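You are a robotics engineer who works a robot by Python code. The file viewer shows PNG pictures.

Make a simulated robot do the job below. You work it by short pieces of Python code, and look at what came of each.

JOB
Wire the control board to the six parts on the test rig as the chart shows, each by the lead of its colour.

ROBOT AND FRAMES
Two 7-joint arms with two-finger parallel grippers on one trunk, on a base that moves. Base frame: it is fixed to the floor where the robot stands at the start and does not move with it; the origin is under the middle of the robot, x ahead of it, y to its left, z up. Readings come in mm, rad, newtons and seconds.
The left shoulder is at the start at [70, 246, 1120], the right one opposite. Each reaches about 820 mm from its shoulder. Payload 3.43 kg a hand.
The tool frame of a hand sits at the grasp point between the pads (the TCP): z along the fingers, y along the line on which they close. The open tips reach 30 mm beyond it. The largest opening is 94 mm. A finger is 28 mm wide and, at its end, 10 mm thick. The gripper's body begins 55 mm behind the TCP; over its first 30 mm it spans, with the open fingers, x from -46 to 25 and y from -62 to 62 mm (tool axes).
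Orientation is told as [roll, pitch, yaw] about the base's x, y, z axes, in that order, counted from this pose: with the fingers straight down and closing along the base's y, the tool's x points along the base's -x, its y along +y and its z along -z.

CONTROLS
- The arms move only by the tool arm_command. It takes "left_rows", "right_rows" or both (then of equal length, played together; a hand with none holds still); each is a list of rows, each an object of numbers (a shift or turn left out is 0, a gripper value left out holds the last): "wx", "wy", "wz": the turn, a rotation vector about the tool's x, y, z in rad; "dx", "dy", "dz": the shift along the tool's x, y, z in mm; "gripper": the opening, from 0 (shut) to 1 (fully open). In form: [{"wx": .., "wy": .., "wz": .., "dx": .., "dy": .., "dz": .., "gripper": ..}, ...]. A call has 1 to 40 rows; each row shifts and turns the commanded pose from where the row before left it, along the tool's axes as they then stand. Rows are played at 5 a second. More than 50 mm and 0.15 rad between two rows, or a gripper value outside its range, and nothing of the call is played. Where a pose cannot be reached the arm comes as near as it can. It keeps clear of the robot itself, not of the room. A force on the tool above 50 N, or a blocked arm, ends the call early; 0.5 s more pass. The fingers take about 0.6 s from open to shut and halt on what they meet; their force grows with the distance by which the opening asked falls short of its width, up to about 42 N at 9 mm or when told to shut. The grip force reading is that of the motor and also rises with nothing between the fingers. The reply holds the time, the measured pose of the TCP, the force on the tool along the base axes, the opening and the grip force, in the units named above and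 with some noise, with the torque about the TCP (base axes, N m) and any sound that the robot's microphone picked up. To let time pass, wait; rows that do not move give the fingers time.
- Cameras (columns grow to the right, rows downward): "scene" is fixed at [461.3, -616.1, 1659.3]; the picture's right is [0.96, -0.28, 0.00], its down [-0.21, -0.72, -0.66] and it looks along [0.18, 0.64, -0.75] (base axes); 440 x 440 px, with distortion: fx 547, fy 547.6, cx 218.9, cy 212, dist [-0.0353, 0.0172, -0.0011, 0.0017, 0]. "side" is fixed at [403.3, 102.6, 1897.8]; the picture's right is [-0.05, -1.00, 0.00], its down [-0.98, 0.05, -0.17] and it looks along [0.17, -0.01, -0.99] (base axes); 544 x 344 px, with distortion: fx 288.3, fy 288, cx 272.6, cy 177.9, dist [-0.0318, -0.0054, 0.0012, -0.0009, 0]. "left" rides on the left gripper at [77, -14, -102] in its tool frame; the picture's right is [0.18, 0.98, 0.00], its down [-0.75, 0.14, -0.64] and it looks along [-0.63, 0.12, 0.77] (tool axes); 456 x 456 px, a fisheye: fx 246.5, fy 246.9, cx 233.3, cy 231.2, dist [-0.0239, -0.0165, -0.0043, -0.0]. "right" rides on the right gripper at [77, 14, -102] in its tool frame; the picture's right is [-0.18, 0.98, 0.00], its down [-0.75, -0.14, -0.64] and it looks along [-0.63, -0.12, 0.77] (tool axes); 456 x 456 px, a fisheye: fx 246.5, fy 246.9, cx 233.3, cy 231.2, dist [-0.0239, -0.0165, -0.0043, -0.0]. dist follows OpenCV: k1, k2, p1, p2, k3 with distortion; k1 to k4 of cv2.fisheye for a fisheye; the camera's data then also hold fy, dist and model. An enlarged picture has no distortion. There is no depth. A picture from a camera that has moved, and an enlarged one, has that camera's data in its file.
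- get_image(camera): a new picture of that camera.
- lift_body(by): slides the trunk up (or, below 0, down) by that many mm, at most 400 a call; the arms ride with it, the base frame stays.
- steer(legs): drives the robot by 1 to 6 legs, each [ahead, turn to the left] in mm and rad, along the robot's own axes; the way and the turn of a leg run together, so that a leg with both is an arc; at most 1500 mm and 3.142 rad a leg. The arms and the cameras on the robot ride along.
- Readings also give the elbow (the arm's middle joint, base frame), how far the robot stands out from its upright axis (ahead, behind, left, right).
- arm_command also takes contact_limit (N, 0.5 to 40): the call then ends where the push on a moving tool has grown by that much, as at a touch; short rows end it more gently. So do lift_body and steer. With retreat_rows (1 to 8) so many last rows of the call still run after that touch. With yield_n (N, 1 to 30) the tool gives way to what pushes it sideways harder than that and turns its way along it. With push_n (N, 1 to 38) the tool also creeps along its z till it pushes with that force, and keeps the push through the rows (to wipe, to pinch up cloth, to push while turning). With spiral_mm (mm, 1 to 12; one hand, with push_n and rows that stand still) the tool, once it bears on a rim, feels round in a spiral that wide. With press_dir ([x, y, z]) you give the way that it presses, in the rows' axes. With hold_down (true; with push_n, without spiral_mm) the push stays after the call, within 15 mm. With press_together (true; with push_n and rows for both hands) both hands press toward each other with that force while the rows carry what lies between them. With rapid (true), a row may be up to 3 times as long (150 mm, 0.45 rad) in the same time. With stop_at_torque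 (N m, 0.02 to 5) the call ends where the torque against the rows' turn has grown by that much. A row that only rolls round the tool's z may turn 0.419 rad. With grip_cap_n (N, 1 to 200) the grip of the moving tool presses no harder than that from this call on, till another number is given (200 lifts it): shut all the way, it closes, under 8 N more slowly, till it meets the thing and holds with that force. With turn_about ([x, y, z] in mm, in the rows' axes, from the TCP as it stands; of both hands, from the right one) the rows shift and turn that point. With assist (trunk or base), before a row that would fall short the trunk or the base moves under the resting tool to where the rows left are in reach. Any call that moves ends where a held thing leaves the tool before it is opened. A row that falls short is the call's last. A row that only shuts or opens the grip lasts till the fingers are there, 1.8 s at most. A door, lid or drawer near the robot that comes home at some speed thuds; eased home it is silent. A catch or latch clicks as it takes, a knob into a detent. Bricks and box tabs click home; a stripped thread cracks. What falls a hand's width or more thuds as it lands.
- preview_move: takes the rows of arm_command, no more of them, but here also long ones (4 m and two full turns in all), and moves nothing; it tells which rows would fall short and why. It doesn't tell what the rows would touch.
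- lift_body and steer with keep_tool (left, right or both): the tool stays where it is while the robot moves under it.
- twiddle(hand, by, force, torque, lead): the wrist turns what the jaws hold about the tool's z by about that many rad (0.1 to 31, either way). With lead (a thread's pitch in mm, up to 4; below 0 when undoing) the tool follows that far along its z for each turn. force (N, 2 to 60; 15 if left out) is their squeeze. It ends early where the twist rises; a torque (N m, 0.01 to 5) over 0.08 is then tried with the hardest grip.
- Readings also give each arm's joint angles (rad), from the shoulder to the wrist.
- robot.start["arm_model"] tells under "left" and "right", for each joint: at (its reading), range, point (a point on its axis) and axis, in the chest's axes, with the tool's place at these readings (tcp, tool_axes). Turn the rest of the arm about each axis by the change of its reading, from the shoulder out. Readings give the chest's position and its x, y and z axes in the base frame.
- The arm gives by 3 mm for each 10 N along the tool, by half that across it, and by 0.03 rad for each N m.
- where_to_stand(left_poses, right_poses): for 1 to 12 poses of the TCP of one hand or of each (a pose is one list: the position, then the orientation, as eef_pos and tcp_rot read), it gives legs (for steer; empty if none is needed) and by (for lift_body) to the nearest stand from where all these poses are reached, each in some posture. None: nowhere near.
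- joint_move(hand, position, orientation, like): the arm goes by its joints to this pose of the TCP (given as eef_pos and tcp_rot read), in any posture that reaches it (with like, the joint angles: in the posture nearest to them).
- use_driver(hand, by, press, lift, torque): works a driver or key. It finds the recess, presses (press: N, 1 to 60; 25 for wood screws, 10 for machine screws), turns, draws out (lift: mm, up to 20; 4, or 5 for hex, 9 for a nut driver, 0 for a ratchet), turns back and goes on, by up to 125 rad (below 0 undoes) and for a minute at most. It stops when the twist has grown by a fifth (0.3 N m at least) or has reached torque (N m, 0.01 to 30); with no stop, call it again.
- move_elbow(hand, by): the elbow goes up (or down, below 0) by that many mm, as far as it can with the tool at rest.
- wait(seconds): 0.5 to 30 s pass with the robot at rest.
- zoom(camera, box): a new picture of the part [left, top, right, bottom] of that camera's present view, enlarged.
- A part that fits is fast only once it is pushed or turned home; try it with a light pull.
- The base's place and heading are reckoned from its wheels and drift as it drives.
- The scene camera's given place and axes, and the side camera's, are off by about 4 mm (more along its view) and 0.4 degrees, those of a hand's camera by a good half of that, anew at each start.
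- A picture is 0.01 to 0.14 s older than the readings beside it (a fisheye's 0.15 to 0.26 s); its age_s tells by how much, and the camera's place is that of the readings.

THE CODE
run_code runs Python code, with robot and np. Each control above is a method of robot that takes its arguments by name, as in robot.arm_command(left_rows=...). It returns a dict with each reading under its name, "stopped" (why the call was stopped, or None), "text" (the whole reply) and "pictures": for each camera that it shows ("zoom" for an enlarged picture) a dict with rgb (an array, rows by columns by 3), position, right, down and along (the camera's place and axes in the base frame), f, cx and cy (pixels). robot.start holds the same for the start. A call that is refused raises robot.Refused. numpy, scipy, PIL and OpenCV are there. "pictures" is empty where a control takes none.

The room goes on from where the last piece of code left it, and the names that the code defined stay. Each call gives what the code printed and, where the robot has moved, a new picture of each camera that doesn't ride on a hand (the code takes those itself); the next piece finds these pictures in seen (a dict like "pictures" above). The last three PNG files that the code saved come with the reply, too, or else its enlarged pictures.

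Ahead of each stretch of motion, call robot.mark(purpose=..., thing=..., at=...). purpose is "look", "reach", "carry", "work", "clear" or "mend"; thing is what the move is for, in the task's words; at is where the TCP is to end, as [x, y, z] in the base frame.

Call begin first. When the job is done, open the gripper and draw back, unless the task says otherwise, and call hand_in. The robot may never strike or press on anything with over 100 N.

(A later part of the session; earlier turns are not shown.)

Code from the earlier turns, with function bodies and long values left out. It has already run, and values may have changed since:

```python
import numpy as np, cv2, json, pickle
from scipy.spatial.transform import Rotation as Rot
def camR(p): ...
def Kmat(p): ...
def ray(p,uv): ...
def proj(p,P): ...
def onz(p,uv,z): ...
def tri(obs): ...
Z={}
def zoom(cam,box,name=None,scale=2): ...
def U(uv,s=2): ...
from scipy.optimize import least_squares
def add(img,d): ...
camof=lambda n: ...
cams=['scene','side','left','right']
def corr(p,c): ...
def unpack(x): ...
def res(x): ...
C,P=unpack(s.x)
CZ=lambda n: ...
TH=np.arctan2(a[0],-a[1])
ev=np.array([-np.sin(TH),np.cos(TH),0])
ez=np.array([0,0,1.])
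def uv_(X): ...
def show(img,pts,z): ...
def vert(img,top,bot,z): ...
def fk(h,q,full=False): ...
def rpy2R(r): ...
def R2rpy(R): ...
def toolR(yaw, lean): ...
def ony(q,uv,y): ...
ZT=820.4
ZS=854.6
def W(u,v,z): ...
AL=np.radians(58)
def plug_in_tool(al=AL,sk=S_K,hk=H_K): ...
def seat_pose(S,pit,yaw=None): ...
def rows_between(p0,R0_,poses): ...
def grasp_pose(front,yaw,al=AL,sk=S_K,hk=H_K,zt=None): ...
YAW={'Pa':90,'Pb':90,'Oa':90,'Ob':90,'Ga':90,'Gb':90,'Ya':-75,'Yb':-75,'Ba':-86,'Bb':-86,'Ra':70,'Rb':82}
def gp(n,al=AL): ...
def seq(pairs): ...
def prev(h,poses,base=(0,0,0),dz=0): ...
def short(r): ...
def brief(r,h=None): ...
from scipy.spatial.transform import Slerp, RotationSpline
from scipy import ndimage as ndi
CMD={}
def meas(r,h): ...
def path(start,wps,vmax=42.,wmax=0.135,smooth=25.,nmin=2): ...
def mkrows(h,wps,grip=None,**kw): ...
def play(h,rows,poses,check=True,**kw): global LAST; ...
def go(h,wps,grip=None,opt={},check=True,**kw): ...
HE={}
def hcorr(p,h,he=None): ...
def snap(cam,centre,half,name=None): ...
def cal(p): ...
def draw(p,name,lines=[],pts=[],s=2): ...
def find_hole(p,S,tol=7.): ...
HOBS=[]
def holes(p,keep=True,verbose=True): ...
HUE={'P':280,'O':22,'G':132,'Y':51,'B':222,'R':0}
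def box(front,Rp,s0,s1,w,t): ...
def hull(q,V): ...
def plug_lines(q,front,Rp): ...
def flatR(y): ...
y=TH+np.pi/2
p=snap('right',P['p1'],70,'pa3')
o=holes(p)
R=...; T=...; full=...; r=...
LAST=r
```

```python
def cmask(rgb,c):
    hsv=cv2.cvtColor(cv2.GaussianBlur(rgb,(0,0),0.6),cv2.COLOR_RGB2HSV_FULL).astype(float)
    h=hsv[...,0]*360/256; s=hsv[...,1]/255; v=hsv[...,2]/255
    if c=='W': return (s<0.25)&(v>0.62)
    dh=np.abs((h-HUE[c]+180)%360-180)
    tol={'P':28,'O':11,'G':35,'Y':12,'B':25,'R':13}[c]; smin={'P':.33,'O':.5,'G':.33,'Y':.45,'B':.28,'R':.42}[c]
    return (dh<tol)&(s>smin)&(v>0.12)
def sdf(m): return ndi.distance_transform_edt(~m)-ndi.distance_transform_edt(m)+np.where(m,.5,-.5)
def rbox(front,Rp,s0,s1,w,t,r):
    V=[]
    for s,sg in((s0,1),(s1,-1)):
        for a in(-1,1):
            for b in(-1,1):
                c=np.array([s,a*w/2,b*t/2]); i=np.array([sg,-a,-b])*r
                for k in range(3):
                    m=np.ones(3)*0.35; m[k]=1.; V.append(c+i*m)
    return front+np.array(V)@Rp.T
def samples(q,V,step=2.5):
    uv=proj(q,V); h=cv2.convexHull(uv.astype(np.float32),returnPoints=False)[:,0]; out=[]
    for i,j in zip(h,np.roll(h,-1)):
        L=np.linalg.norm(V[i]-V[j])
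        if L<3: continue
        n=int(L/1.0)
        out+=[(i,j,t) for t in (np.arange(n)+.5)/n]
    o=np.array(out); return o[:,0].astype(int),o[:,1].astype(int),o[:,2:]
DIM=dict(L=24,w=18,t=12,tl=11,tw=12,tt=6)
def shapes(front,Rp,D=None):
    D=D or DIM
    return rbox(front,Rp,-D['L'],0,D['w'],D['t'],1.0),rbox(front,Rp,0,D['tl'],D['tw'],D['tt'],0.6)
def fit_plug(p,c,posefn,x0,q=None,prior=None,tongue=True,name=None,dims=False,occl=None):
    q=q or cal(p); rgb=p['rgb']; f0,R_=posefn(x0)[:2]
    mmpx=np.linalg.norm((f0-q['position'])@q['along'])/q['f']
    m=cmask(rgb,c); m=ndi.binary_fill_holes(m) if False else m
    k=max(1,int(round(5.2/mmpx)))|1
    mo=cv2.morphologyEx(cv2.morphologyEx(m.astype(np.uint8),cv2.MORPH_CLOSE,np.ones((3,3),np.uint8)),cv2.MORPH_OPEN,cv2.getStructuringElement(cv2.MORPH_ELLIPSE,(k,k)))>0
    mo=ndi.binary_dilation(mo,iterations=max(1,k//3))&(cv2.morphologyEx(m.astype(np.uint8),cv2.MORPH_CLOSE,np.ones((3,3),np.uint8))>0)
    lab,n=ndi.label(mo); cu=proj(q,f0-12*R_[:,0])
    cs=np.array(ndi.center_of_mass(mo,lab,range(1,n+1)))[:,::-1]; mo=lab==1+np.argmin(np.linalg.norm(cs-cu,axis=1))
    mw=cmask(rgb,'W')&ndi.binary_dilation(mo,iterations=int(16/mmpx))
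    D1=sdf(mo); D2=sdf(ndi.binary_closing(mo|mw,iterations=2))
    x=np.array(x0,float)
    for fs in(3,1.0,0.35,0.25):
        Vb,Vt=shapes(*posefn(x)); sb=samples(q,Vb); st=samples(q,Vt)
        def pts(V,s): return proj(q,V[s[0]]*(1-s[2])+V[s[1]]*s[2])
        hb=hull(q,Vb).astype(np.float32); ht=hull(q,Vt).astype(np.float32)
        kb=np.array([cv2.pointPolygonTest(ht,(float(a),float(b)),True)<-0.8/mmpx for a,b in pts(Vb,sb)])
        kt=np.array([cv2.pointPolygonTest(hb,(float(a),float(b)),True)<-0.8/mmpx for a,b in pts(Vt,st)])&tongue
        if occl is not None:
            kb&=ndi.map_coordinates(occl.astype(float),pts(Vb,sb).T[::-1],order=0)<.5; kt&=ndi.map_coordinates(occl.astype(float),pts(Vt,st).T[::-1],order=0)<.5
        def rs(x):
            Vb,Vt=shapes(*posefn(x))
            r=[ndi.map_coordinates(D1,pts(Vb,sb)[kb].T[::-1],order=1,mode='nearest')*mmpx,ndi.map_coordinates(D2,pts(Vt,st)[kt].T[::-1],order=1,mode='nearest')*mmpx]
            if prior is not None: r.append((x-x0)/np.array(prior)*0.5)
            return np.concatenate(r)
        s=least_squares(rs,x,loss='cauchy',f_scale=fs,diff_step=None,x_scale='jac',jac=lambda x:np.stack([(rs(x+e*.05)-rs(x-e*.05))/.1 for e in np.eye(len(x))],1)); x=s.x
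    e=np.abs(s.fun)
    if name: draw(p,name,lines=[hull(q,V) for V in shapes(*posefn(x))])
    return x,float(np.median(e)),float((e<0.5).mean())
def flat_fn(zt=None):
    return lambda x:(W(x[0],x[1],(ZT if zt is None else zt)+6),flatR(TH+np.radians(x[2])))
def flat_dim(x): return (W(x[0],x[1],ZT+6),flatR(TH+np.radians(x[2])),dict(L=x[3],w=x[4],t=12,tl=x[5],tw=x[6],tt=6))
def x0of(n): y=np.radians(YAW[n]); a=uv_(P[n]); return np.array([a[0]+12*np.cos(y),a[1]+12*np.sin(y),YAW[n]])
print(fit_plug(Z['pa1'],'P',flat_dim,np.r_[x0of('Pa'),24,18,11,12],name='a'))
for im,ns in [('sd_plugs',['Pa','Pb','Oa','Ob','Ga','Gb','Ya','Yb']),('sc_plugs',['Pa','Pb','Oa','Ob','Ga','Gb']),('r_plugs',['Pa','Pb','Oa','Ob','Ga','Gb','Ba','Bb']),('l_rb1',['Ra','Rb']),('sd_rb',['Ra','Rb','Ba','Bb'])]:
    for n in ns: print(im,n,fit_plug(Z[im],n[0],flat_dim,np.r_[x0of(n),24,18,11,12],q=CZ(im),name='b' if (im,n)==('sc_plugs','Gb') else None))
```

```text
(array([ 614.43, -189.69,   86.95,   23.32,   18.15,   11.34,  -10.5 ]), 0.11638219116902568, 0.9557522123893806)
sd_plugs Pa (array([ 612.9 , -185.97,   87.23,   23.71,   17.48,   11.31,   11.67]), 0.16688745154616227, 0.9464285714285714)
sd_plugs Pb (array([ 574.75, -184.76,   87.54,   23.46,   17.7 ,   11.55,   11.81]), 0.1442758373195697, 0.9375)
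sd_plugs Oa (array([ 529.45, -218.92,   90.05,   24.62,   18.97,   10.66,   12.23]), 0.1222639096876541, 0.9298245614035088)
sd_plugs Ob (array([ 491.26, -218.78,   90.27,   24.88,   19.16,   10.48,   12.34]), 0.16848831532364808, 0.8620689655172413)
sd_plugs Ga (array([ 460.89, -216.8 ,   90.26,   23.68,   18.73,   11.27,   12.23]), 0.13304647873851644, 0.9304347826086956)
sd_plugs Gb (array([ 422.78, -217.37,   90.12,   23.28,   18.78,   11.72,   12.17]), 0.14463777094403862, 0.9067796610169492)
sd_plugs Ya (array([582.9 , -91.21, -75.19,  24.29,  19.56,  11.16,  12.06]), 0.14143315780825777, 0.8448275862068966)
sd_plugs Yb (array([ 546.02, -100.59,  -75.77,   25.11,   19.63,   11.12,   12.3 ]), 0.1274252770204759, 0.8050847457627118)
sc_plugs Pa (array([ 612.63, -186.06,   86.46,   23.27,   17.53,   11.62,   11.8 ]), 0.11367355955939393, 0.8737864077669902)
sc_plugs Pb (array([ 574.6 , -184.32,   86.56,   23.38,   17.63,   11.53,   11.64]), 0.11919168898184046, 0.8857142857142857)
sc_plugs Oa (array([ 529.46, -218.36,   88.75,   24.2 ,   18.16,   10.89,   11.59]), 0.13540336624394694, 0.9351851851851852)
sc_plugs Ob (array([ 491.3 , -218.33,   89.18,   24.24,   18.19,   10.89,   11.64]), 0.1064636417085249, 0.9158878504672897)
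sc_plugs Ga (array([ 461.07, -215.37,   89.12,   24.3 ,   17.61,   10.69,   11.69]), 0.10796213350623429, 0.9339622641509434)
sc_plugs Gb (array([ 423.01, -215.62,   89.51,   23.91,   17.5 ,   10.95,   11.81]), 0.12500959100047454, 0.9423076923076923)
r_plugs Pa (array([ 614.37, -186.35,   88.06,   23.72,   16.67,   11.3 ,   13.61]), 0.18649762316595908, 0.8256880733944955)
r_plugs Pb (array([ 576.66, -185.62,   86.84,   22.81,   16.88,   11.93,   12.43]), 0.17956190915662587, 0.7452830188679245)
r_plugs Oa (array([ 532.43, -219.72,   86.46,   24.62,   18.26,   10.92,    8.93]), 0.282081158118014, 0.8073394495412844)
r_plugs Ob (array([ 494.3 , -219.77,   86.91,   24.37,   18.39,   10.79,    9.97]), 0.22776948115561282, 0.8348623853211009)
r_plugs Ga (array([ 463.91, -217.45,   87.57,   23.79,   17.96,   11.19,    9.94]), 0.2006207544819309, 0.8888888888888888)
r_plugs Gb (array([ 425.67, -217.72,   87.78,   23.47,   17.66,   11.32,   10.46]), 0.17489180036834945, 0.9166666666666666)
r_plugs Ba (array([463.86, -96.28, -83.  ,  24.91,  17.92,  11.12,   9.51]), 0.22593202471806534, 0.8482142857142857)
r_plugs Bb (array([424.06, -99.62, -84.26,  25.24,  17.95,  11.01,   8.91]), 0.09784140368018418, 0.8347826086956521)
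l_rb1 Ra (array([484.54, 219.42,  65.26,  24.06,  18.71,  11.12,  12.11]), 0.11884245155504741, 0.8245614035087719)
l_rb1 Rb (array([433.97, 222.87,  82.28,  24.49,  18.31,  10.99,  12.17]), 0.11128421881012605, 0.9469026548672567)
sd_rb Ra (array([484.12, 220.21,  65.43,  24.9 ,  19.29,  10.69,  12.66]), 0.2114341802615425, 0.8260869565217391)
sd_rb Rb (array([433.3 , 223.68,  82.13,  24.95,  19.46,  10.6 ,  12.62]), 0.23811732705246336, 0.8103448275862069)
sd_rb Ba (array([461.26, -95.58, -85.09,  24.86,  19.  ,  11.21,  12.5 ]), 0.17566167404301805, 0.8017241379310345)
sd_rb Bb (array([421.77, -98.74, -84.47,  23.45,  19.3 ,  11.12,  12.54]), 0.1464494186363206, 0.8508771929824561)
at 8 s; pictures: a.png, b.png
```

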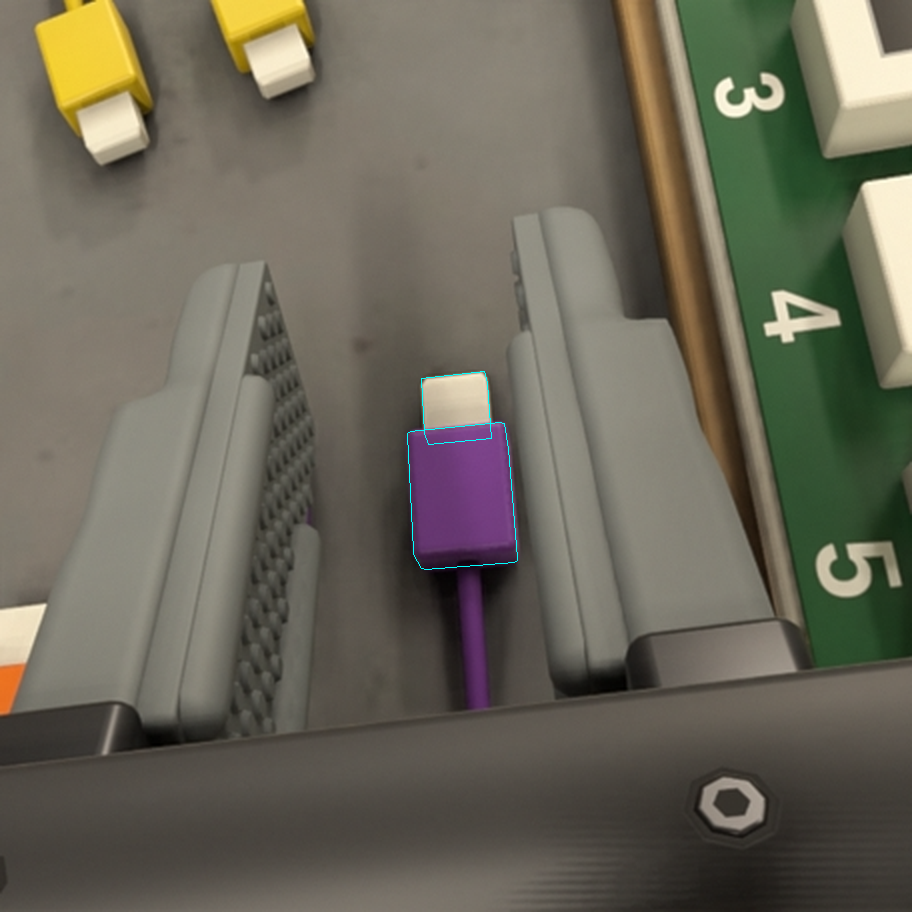

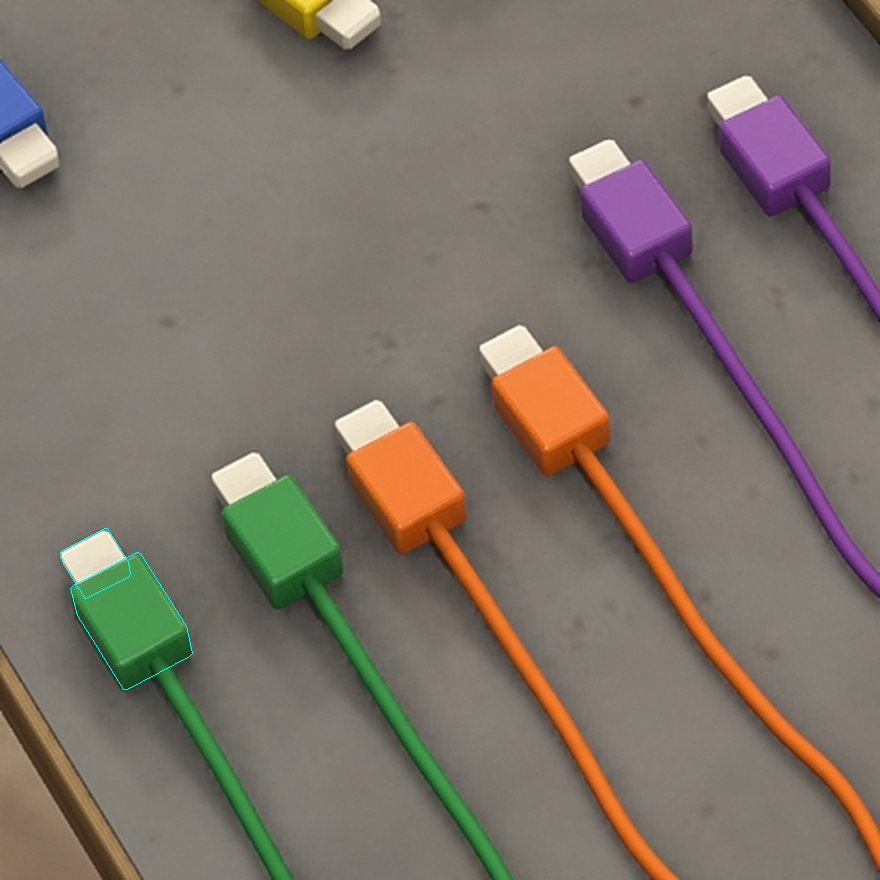

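```python
LAY=dict(PUMP=365,VALVE=278,LOCK=191,p1=110,p2=66,p3=22,p4=-22,p5=-66,p6=-110,LEVEL=-191,HEATER=-278,DISPLAY=-365)
for n,p in Z.items():
    if 'cam' not in p: p['cam']=camof(n); p['ep']=0
OB=[]
for im in['sc_ports','sd_ports','l_ports','sc_L','sd_L','l_L','sc_R','sd_R','r_far','r_plugs','l_leads']:
    o=holes(Z[im],keep=False,verbose=False); print(im,list(o))
    for n,f in o.items(): OB.append((Z[im],n,f[0]))
OB+=HOBS; HOBS=[]
PF={}
def addplug(p,n,x0=None,**kw):
    x,e,fr=fit_plug(p,n[0],flat_fn(),x0of(n) if x0 is None else x0,**kw); f,Rp=flat_fn()(x)
    if fr>0.7: OB.append((p,n,proj(cal(p),f-12*Rp[:,0]))); PF.setdefault(n,[]).append(x)
    return x,round(e,2),round(fr,2)
for im,ns in [('sd_plugs',['Pa','Pb','Oa','Ob','Ga','Gb','Ya','Yb']),('sc_plugs',['Pa','Pb','Oa','Ob','Ga','Gb']),('r_plugs',['Pa','Pb','Oa','Ob','Ga','Gb','Ba','Bb']),('l_rb1',['Ra','Rb']),('sd_rb',['Ra','Rb','Ba','Bb']),('l_rb3',['Ba','Bb','Ga','Gb','Ob','Yb']),('l_ports',['Pa','Pb']),('sc_rb2',['Ba','Bb']),('sc_rb1',['Ra']),('pa1',['Pa','Ya','Yb']),('r_far',['Ra','Rb'])]:
    print(im,[(n,addplug(Z[im],n)[1:]) for n in ns])
p=snap('right',P['Ba'],60,'pa4'); print([addplug(p,n) for n in('Ba','Bb')])
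p=snap('right',P['Ga'],60,'pa5'); print([addplug(p,n,name='a') for n in('Ga','Gb')])
RIG=np.array([694.,-156.,ZS,0.]); TH0=TH
def sockpos(rig,n): return W(rig[0]-np.sin(rig[3])*LAY[n],rig[1]+np.cos(rig[3])*LAY[n],rig[2])
def BA(verbose=True,extra=None):
    global RIG,ZT,ZS,GN
    pl=sorted({n for _,n,_ in OB if n not in LAY})
    key=lambda p:(p['cam'],tuple(np.round(p['position'],1)))
    gs=sorted({key(p) for p,_,_ in OB if p['cam'] in HE}); gi={g:i for i,g in enumerate(gs)}
    pics={}
    for p,n,uv in OB: pics.setdefault(id(p),(p,[],[])); pics[id(p)][1].append(n); pics[id(p)][2].append(uv)
    sc6=np.array([1,1,1,1e-3,1e-3,1e-3])
    def un(x):
        d=dict(scene=x[0:6]*sc6,side=x[6:12]*sc6,left=x[12:18]*sc6,right=x[18:24]*sc6,rig=x[24:28]*[1,1,1,1e-3],zt=x[28],odo=x[29:32]*[1,1,1e-3])
        d['pl']={n:np.r_[x[32+2*i:34+2*i],x[28]+6] for i,n in enumerate(pl)}; o=32+2*len(pl)
        d['g']=x[o:].reshape(-1,6)*sc6; return d
    def cam(p,d):
        c=p['cam']
        if c not in HE: return corr(p,d[c])
        q=corr(hcorr(p,c,d[c]),d['g'][gi[key(p)]])
        if p.get('ep')==0:
            o=d['odo']; q=corr(q,np.r_[o[0]-o[2]*q['position'][1],o[1]+o[2]*q['position'][0],0,0,0,o[2]])
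        return q
    def rs(x):
        d=un(x); r=[]
        for p,ns,uvs in pics.values():
            q=cam(p,d); X=np.array([sockpos(d['rig'],n) if n in LAY else d['pl'][n] for n in ns])
            mm=((X-q['position'])@q['along'])/q['f']
            sg=np.hypot(0.35,np.array([0.12 if n in LAY else 0.3 for n in ns])/mm)
            r.append(((proj(q,X).reshape(-1,2)-np.array(uvs))/sg[:,None]).ravel())
        r+= [d[c]/np.array([5,5,5,7e-3,7e-3,7e-3]) for c in('scene','side')]
        r+= [d[c]/np.array([1.6,1.6,1.6,3.5e-3,3.5e-3,3.5e-3]) for c in HE]
        r+= [d['odo']/[3,3,4e-3],(d['g']/np.array([.7,.7,.7,2e-3,2e-3,2e-3])).ravel()]
        if extra: r.append(extra(d))
        return np.concatenate(r)
    x0=np.r_[C['scene']/sc6,C['side']/sc6,HE['left']/sc6,HE['right']/sc6,RIG/[1,1,1,1e-3],ZT,0,0,0,np.concatenate([P[n][:2] for n in pl]),np.zeros(6*len(gs))]
    s=least_squares(rs,x0,loss='soft_l1',f_scale=2); d=un(s.x)
    for c in('scene','side'): C[c]=d[c]
    for c in HE: HE[c]=d[c]
    RIG=d['rig']; ZT=d['zt']; ZS=RIG[2]; GN={g:d['g'][i] for g,i in gi.items()}
    for n in LAY: P[n]=sockpos(RIG,n)
    for n in pl: P[n]=d['pl'][n]+6*ez
    sd_=np.sqrt(np.diag(np.linalg.inv(s.jac.T@s.jac)))
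    if verbose:
        print('rms',np.sqrt((s.fun[:2*len(OB)]**2).mean()),'rig',RIG[:3],np.degrees(RIG[3]),'+-',sd_[24:28],'zt',ZT,'odo',s.x[29:32])
        for i,c in enumerate(cams): print(c,s.x[6*i:6*i+6],'+-',sd_[6*i:6*i+6])
        for g in gs[-8:]: print(g[0],np.array(g[1]),GN[g]/sc6)
BA()
```

```text
sc_ports ['p1', 'p2', 'p3', 'p4', 'p5', 'p6']
sd_ports ['p1', 'p2', 'p3', 'p4', 'p5', 'p6']
l_ports ['p3', 'p4', 'p5', 'p6']
sc_L ['LOCK', 'PUMP', 'VALVE', 'p1']
sd_L ['LOCK', 'VALVE']
l_L ['PUMP', 'VALVE']
sc_R ['DISPLAY', 'HEATER', 'LEVEL']
sd_R ['DISPLAY', 'HEATER', 'LEVEL', 'p6']
r_far ['PUMP', 'VALVE']
r_plugs []
l_leads ['DISPLAY', 'HEATER', 'LEVEL', 'PUMP', 'VALVE', 'p3', 'p4', 'p5', 'p6']
sd_plugs [('Pa', (0.24, 0.84)), ('Pb', (0.2, 0.95)), ('Oa', (0.38, 0.76)), ('Ob', (0.41, 0.61)), ('Ga', (0.31, 0.91)), ('Gb', (0.28, 0.83)), ('Ya', (0.42, 0.56)), ('Yb', (0.43, 0.54))]
sc_plugs [('Pa', (0.19, 0.88)), ('Pb', (0.17, 0.9)), ('Oa', (0.15, 0.9)), ('Ob', (0.13, 0.9)), ('Ga', (0.18, 0.93)), ('Gb', (0.18, 0.92))]
r_plugs [('Pa', (0.38, 0.63)), ('Pb', (0.37, 0.69)), ('Oa', (0.21, 0.8)), ('Ob', (0.23, 0.8)), ('Ga', (0.16, 0.83)), ('Gb', (0.22, 0.81)), ('Ba', (0.22, 0.66)), ('Bb', (0.16, 0.7))]
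l_rb1 [('Ra', (0.26, 0.67)), ('Rb', (0.24, 0.91))]
sd_rb [('Ra', (0.37, 0.59)), ('Rb', (0.53, 0.46)), ('Ba', (0.37, 0.66)), ('Bb', (0.35, 0.65))]
l_rb3 [('Ba', (0.27, 0.74)), ('Bb', (0.28, 0.8)), ('Ga', (0.44, 0.53)), ('Gb', (0.35, 0.62)), ('Ob', (0.53, 0.48)), ('Yb', (0.79, 0.38))]
l_ports [('Pa', (0.44, 0.53)), ('Pb', (0.46, 0.51))]
sc_rb2 [('Ba', (0.16, 0.79)), ('Bb', (0.2, 0.73))]
sc_rb1 [('Ra', (0.15, 0.81))]
pa1 [('Pa', (0.14, 0.95)), ('Ya', (1.27, 0.35)), ('Yb', (0.52, 0.48))]
r_far [('Ra', (0.47, 0.51)), ('Rb', (0.38, 0.61))]
[(array([462.34, -99.84, -85.54]), 0.2, 0.72), (array([ 423.17, -102.85,  -85.05]), 0.19, 0.71)]
[(array([ 461.47, -220.11,   91.32]), 0.19, 0.75), (array([ 423.72, -220.23,   91.37]), 0.18, 0.9)]
rms 0.3012752440183458 rig [ 693.51 -158.83  855.33] -0.14037319017728872 +- [0.88 0.89 1.03 2.05] zt 821.217613961639 odo [-1.43  0.78 -3.03]
scene [-4.35 -3.37 -1.12 -4.03  5.29 -0.91] +- [2.83 1.22 1.68 1.09 3.05 2.07]
side [ 3.31 -4.15 -0.26 -2.3  -2.13 -3.38] +- [3.77 2.48 1.53 2.13 3.61 2.12]
left [ 0.01 -0.5   0.63 -2.17  0.12  3.91] +- [0.92 1.1  1.19 2.38 1.86 2.04]
right [-1.03 -0.58 -0.02 -1.15 -0.88 -0.29] +- [0.9  0.92 1.05 1.96 1.86 2.03]
left [ 425.7  313.4 1182.6] [-0.23 -0.06 -0.22  0.28  0.3  -0.68]
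left [ 476.9  424.6 1266.8] [ 0.21  0.12  0.07  0.78 -0.66 -0.16]
right [ 280.7  -32.7 1208.6] [ 0.15  0.1   0.4   2.03 -1.66 -0.7 ]
right [ 422.    55.  1294.3] [ 0.   -0.22 -0.33 -0.2   0.94 -0.03]
right [ 672.6  -74.2 1014.9] [ 0.43  0.2   0.44  1.02  0.34 -0.7 ]
right [ 673.9  -73.4 1016.3] [-0.57 -0.   -0.31 -0.94  0.35  4.12]
at 8 s; pictures: a.png
```

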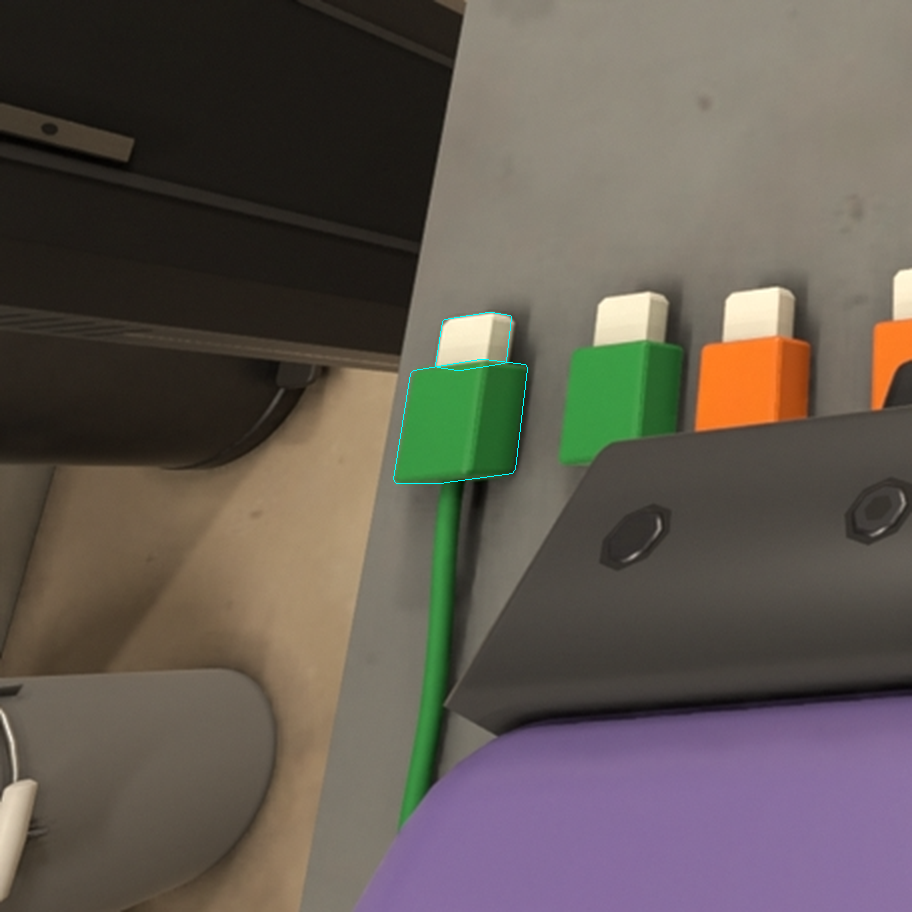

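```python
def camtool(h):
    sg=1 if h=='right' else -1; c,s=0.9827,0.1853*sg; S4,C4=np.sin(np.radians(40)),np.cos(np.radians(40))
    return dict(position=np.array([78*c,78*s,-102.]),right=np.array([-s,c,0]),down=np.array([-C4*c,-C4*s,-S4]),along=np.array([-S4*c,-S4*s,C4]))
def intool(p):
    q=dict(p); q.update(camtool(p['cam'])); return hcorr(q,p['cam'])
def tool_of(p):
    """tool pose that belongs to the picture's stated camera pose"""
    ct=camtool(p['cam']); R=camR(p).T@camR(ct); return p['position']-R@ct['position'],R
def finger_lines(q,gap):
    L=[]
    for sg in(-1,1):
        y=sg*gap/2; L.append(proj(q,[[14,y,-30],[14,y,30],[-14,y,30],[-14,y,-30]])); L.append(proj(q,[[14,y,30],[14,y+sg*10,30],[14,y+sg*10,5]]))
    return L
p=zoom('right',[165,150,295,280]); p['cam']='right'; draw(p,'a',lines=finger_lines(intool(p),30.2))
print(tool_of(p)[0],meas(LAST,'right')[0],tool_of(Z['pa1'])[0])
```

```text
[646.8  -33.89 895.74] [645.8 -33.3 897.6] [647.84 -33.06 897.21]
at 8 s; pictures: a.png
```

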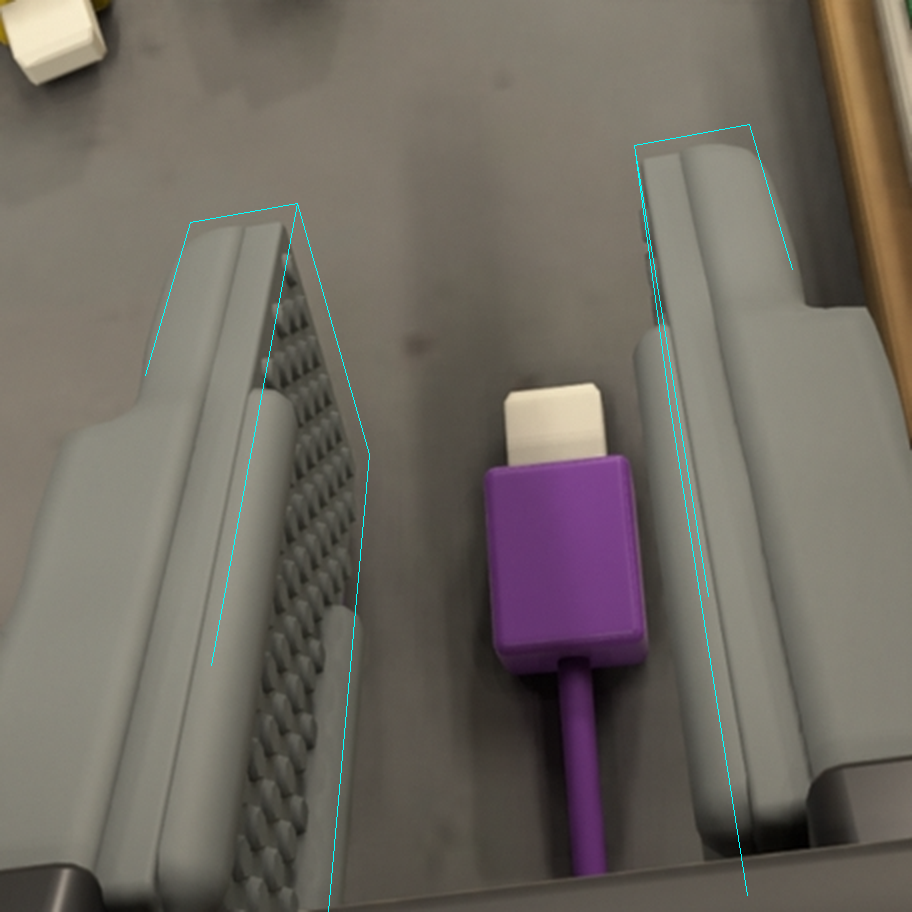

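```python
H_K=0.6; S_K=-13.5
def gpose(x,al=AL,sk=None,hk=None):
    return grasp_pose(W(x[0],x[1],0),TH+np.radians(x[2]),al,S_K if sk is None else sk,H_K if hk is None else hk)
def avgpose(ps):
    return np.mean([a for a,b in ps],0),Rot.from_matrix([b for a,b in ps]).mean().as_matrix()
def at_pose(p,pose):
    """calibrated camera of picture p if the tool is at pose"""
    q=intool(p); T,R=pose; q['position']=T+R@q['position']
    for k in('right','down','along'): q[k]=R@q[k]
    return q
def look_plug(h,c,x0,name='a',half=60,extra=[]):
    p=snap(h,W(x0[0],x0[1],ZT+6),half); pose=avgpose([tool_of(p),meas(LAST,h)]+extra); CMD[h]=pose
    x,e,fr=fit_plug(p,c,flat_fn(),np.array(x0,float),q=at_pose(p,pose),name=name); print('plug',x,round(e,2),round(fr,2)); return x
x=look_plug('right','P',[614,-189,87],extra=[tool_of(Z['pa1'])])
T,R=gpose(x); print(uv_(T),uv_(CMD['right'][0]))
robot.mark(purpose='reach',thing='purple lead, first plug',at=[float(a) for a in T])
r=go('right',[(T+14*ez,R)],grip=28/94)
r=go('right',[(T,R)],opt=dict(contact_limit=4))
p=snap('right',P['Pa'],60); draw(p,'b')
```

```text
plug [ 611.44 -188.04   87.43] 0.1 0.98
[ 610.03 -219.53  849.59] [ 610.1  -217.4   896.85]
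right uvz [ 609.21 -218.57  863.2 ] rpy [ -0.5  57.9 -76.5] F [-0.5, 0.7, -0.3] Tq [0.01, 0.02, -0.01] gap 27.9 0.2 q [1.332, 1.014, 1.183, 1.583, 2.512, 0.901, -2.098]
t 9.4 stopped None chest [141.7, 18.5, 1205.0]
["right joints allow a turn about the tool's z of: [5.236, -1.047]"]
rows 3 err [-0.82  0.95 -0.39] [-0.13  0.22 -0.25]
right uvz [ 609.03 -217.79  848.3 ] rpy [ -0.6  57.9 -76.7] F [0.4, -0.6, 0.3] Tq [0.01, -0.01, 0.02] gap 27.9 0.0 q [1.295, 0.993, 1.192, 1.55, 2.525, 0.899, -2.129]
t 10.4 stopped None chest [141.9, 18.6, 1205.0]
["right joints allow a turn about the tool's z of: [5.236, -1.047]"]
rows 2 err [-1.    1.74 -1.29] [-0.14  0.28 -0.27]
at 10 s; pictures: scene, side, a.png, b.png
```

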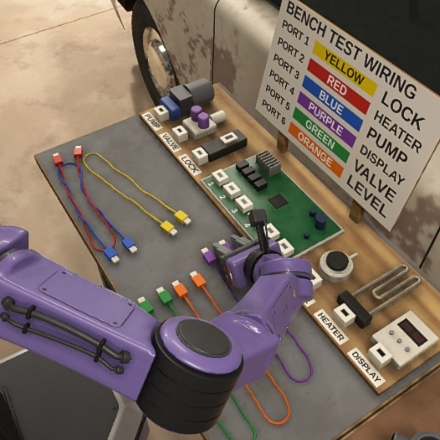

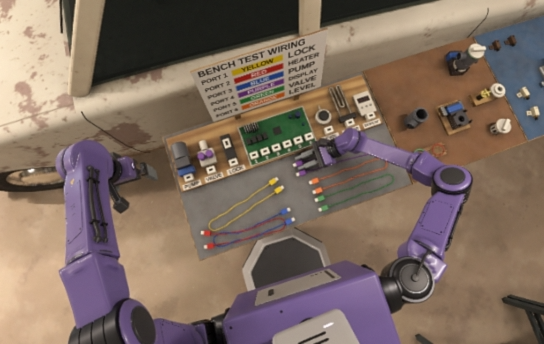

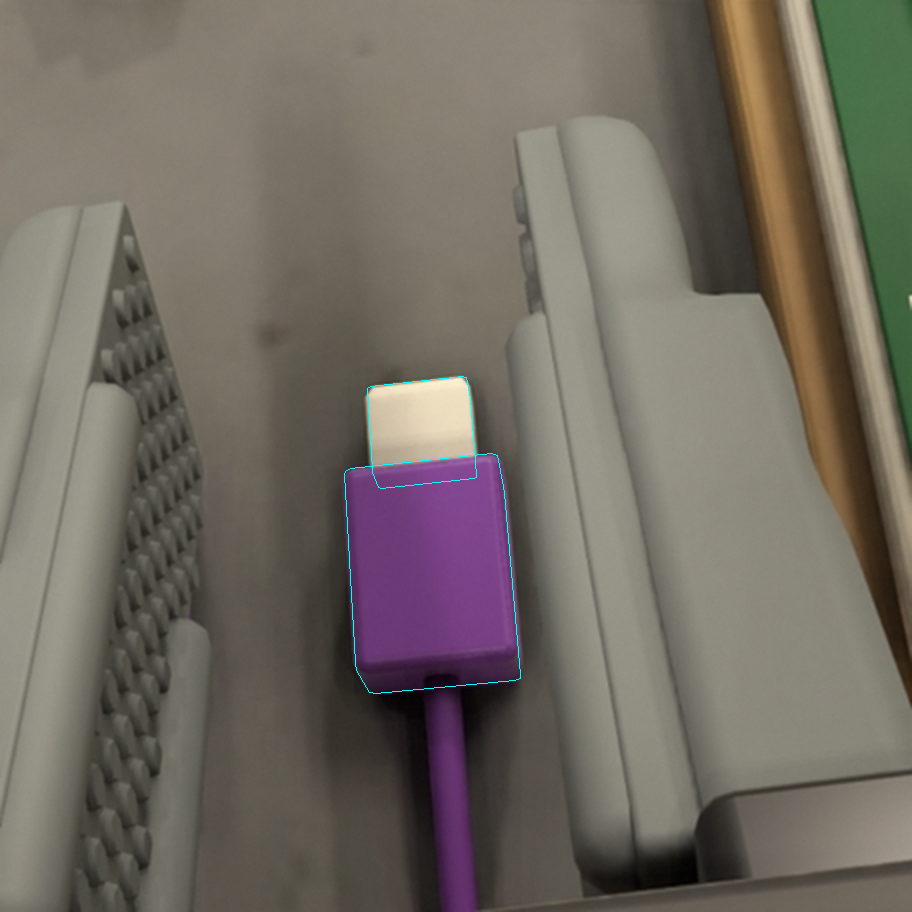

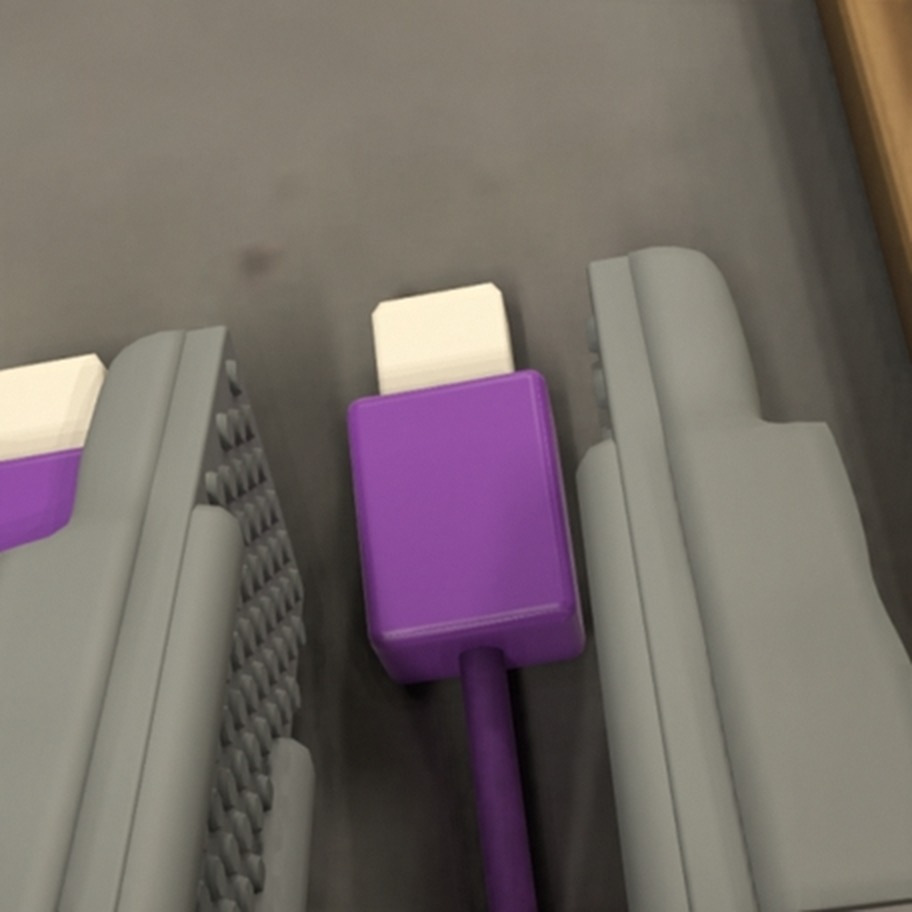

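```python
h='right'
x=look_plug(h,'P',x,name=None)
def rel(pose,f,Rp): return pose[1].T@(f-pose[0]),pose[1].T@Rp
print('before closing',rel(CMD[h],*flat_fn()(x))[0],'nominal',plug_in_tool(AL,S_K,H_K)[0])
pre=rel(CMD[h],*flat_fn()(x))
def grip(h,g,n=1,**kw):
    rows=[dict(gripper=float(g))]*n; r=play(h,rows,[CMD[h]],check=False,**kw); brief(r,h); return r
r=grip(h,0)
def hand_fn(al0=AL):
    # x: along-axis shift, sideways, along top normal, pitch(deg), yaw(deg), roll(deg)
    f0,Rp0=plug_in_tool(al0,S_K,H_K)
    return lambda x:(f0+Rp0@x[:3],Rp0@Rot.from_euler('yzx',np.radians(x[3:6])).as_matrix())
def inhand(h,c,x0,prior,name='a',al=AL,half=45):
    q=hcorr({**robot.get_image(camera=h)['pictures'][h],**camtool(h)},h); cc=proj(q,plug_in_tool(al,S_K,H_K)[0])
    p=zoom(h,[cc[0]-half,cc[1]-half+8,cc[0]+half,cc[1]+half+8]); p['cam']=h
    x,e,fr=fit_plug(p,c,hand_fn(al),np.array(x0,float),q=intool(p),prior=prior,name=name); print('in hand',x,round(e,2),round(fr,2)); return x
f0,Rp0=plug_in_tool(AL,S_K,H_K); d0=Rp0.T@(pre[0]-f0); print(d0)
xh=inhand(h,'P',[d0[0],0,d0[2],0,0,0],[2,1,.3,1,1,1])
```

```text
plug [ 611.19 -189.06   87.66] 0.11 0.98
before closing [-2.42  0.54 36.3 ] nominal [-2.27 -0.   38.59]
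right uvz [ 609.35 -217.78  848.1 ] rpy [ -0.6  57.9 -76.7] F [-0.6, -0.3, 0.8] Tq [-0.02, 0.03, -0.03] gap 16.4 42.1 q [1.295, 0.991, 1.192, 1.548, 2.525, 0.899, -2.131]
t 11.0 stopped None chest [141.8, 18.6, 1205.0]
["right joints allow a turn about the tool's z of: [5.236, -1.047]"]
[-2.02 -0.54  1.08]
in hand [ 4.25  2.68 -8.83 -0.02 -1.3   5.89] 0.4 0.56
at 11 s; pictures: scene, side, a.png
```

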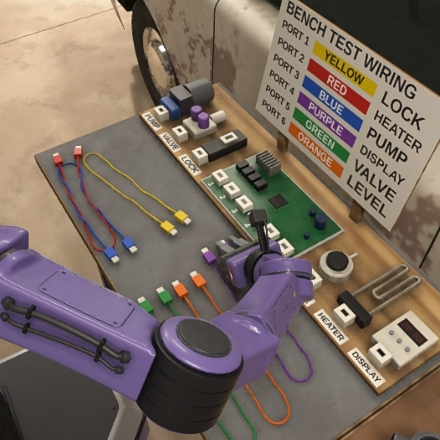

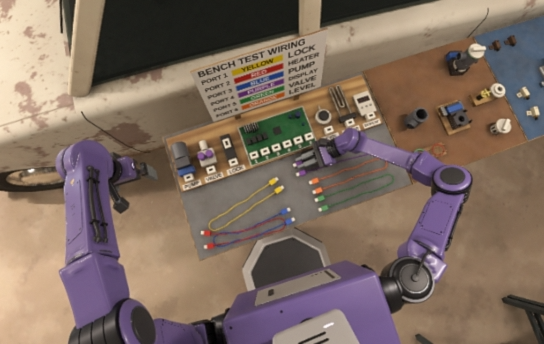

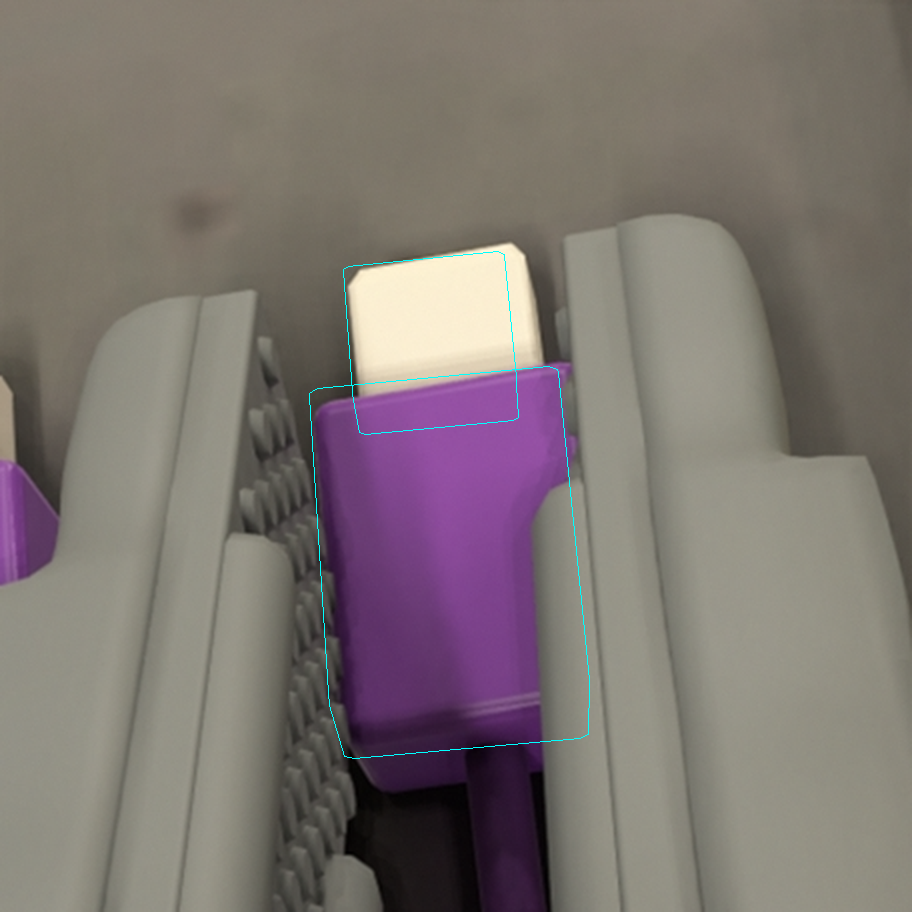

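```python
def finger_occl(p,gap=17.):
    h=p['cam']; sg=1 if h=='right' else -1; q=intool(p); m=np.zeros(p['rgb'].shape[:2],np.uint8)
    for V in ([[x,sg*y,z] for x in(-14,14) for y in(gap/2-1.5,25) for z in(-40,30)],[[x,sg*y,z] for x in(10,14.5) for y in(gap/2-4.2,25) for z in(-40,9)]):
        cv2.fillConvexPoly(m,hull(q,np.array(V,float)).astype(np.int32),1)
    return m>0
def inhand(h,c,x0,prior,name='a',al=AL,half=45):
    q=hcorr({**robot.get_image(camera=h)['pictures'][h],**camtool(h)},h); cc=proj(q,plug_in_tool(al,S_K,H_K)[0])
    p=zoom(h,[cc[0]-half,cc[1]-half+8,cc[0]+half,cc[1]+half+8]); p['cam']=h
    x,e,fr=fit_plug(p,c,hand_fn(al),np.array(x0,float),q=intool(p),prior=prior,name=name,occl=finger_occl(p)); print('in hand',x,round(e,2),round(fr,2)); return x
xh=inhand(h,'P',[d0[0],0,d0[2],0,0,0],[2,1,.05,.3,1,.3])
```

```text
in hand [-1.67  0.34  1.08  0.05  0.75 -0.02] 0.13 0.99
at 11 s; pictures: a.png
```

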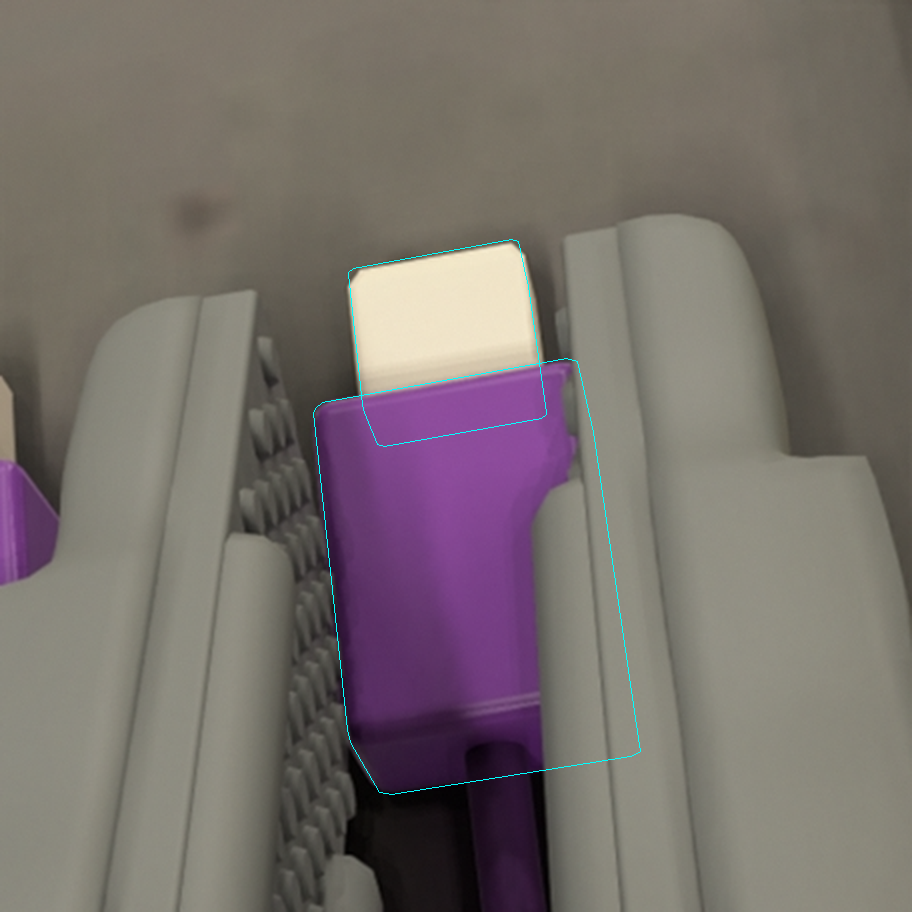

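```python
def Rmix(Ra,Rb,t): return Slerp([0,1],Rot.from_matrix([Ra,Rb]))(t).as_matrix()
def seat(n,xh,al=AL): return seat_pose(P[n],hand_fn(al)(xh),TH+RIG[3])
HOV=20.
Ts,Rs=seat('DISPLAY',xh); T0,R0_=CMD[h]; print(uv_(Ts))
robot.mark(purpose='carry',thing='purple lead, plug for DISPLAY',at=[float(a) for a in Ts])
wps=[(T0+W(-2,-10,60),Rmix(R0_,Rs,0.08)),(W(600,-470,950),Rmix(R0_,Rs,0.85)),(Ts+W(-12,0,HOV+18),Rs),(Ts+HOV*ez,Rs)]
r=go(h,wps)
p=snap(h,P['DISPLAY']+8*ez,50,'h1'); o=holes(p,keep=False); draw(p,'a',pts=[v[0] for v in o.values()],lines=[hull(intool(p),V) for V in shapes(*hand_fn()(xh))])
p=snap('scene',P['DISPLAY']+15*ez,37); draw(p,'b')
```

```text
[ 671.35 -523.82  885.2 ]
right uvz [ 673.17 -525.37  905.5 ] rpy [  0.6 -32.   16.2] F [-0.5, 0.4, 0.5] Tq [-0.01, 0.03, -0.03] gap 16.4 41.9 q [1.916, 1.358, 0.784, 1.632, 1.278, 0.668, -3.002]
t 15.1 stopped None chest [141.0, 18.3, 1202.5]
["right joints allow a turn about the tool's z of: [5.934, 0.0]"]
rows 18 err [ 1.81 -1.56  0.3 ] [-0.2  -0.09  0.06]
DISPLAY off u,v [-2.53 -0.42] size [ 8.4 14.4]
at 15 s; pictures: scene, side, a.png, b.png
```

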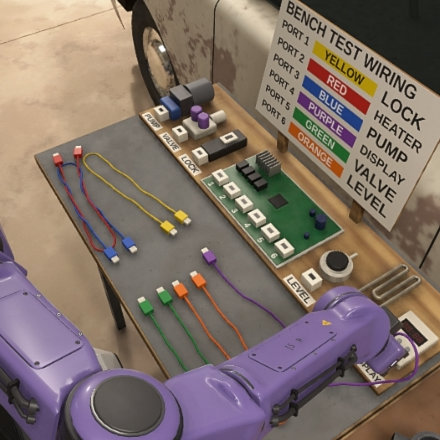

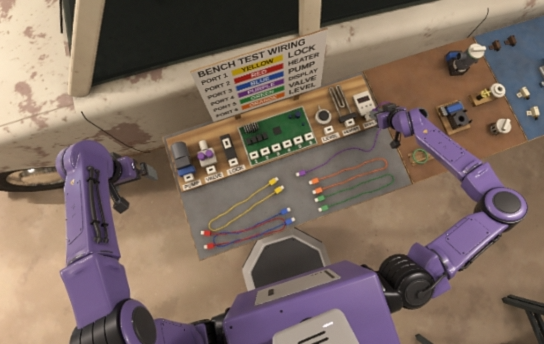

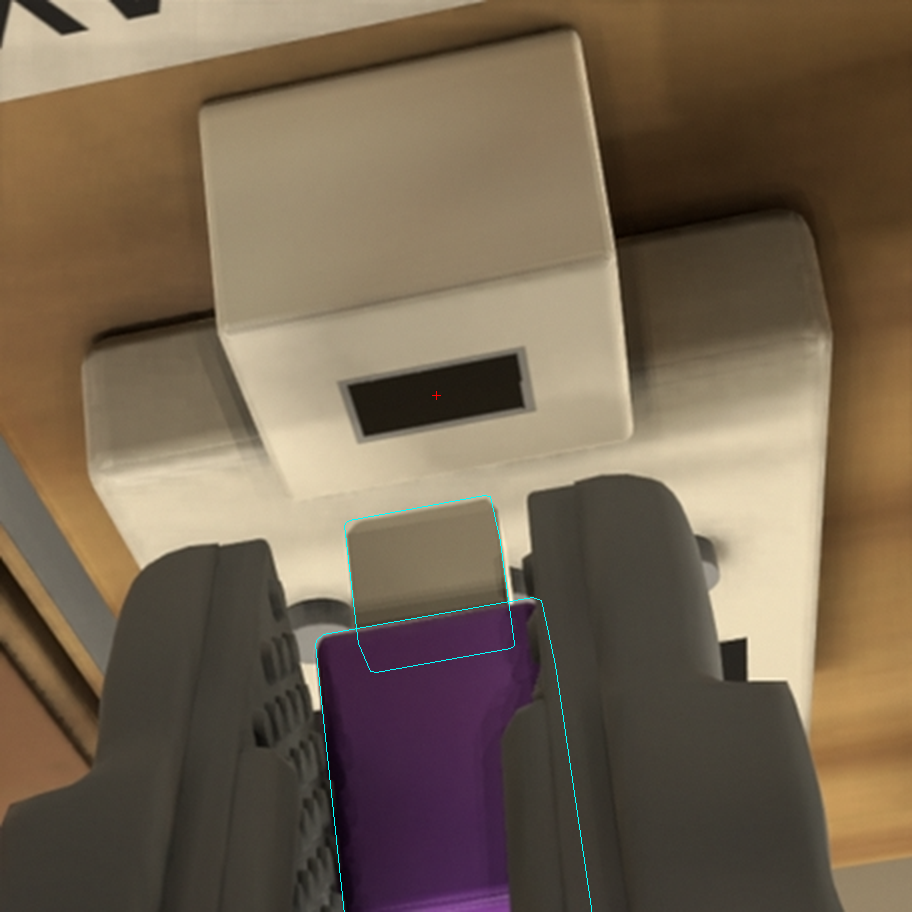

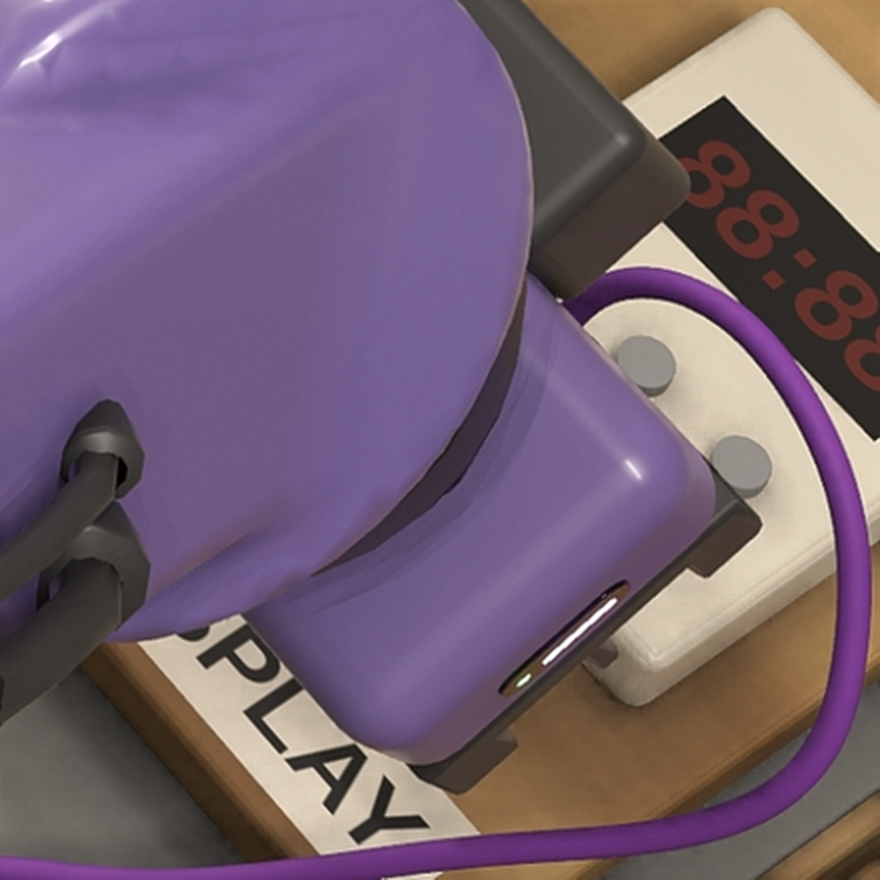

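```python
p=Z['h1']; pose=avgpose([tool_of(p),meas(LAST,h)]); q=at_pose(p,pose)
print('cam pose',uv_(tool_of(p)[0]),'reading',uv_(meas(LAST,h)[0]),'cmd',uv_(CMD[h][0]))
X=onz(q,U([(221,335),(614,258),(633,437),(292,499)]),ZS); print(uv_(X),uv_(X.mean(0)))
X=onz(q,U([(337,381),(526,346),(537,410),(359,444)]),ZS); print(uv_(X),uv_(X.mean(0)))
X=onz(q,U([(347,386),(517,353),(527,407),(364,437)]),ZS); print(uv_(X),uv_(X.mean(0)))
f,Rp=hand_fn()(xh); print('tip',uv_(pose[0]+pose[1]@(f+11*Rp[:,0])),'axis',uv_((pose[1]@Rp).T),'socket',uv_(P['DISPLAY']))
for im,pts in[('sc_ports',[(654,733),(744,687),(829,779),(738,828)]),('l_L',[(654,372),(761,355),(759,428),(660,436)])]:
    print(uv_(onz(cal(Z[im]),U(pts),ZS)))
```

```text
cam pose [ 673.45 -526.94  904.39] reading [ 673.17 -525.37  905.5 ] cmd [ 671.35 -523.82  905.2 ]
[[ 678.31 -537.86  855.33]
 [ 678.27 -508.57  855.33]
 [ 701.51 -508.61  855.33]
 [ 701.38 -537.65  855.33]] [ 689.87 -523.17  855.33]
[[ 686.44 -530.72  855.33]
 [ 686.57 -515.94  855.33]
 [ 695.16 -516.    855.33]
 [ 695.26 -530.68  855.33]] [ 690.86 -523.33  855.33]
[[ 687.31 -530.1   855.33]
 [ 687.23 -516.71  855.33]
 [ 694.5  -516.74  855.33]
 [ 694.43 -530.1   855.33]] [ 690.87 -523.41  855.33]
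tip [ 694.61 -526.29  864.09] axis [[ 0. -0. -1.]
 [-0. -1.  0.]
 [-1.  0. -0.]] socket [ 692.61 -523.83  855.33]
[[ 681.32 -254.18  855.33]
 [ 704.74 -254.63  855.33]
 [ 704.76 -283.85  855.33]
 [ 681.06 -283.69  855.33]]
[[685.43 192.06 855.33]
 [683.26 222.51 855.33]
 [707.52 222.   855.33]
 [707.13 192.76 855.33]]
at 15 s; pictures: none, as the robot has not moved
```

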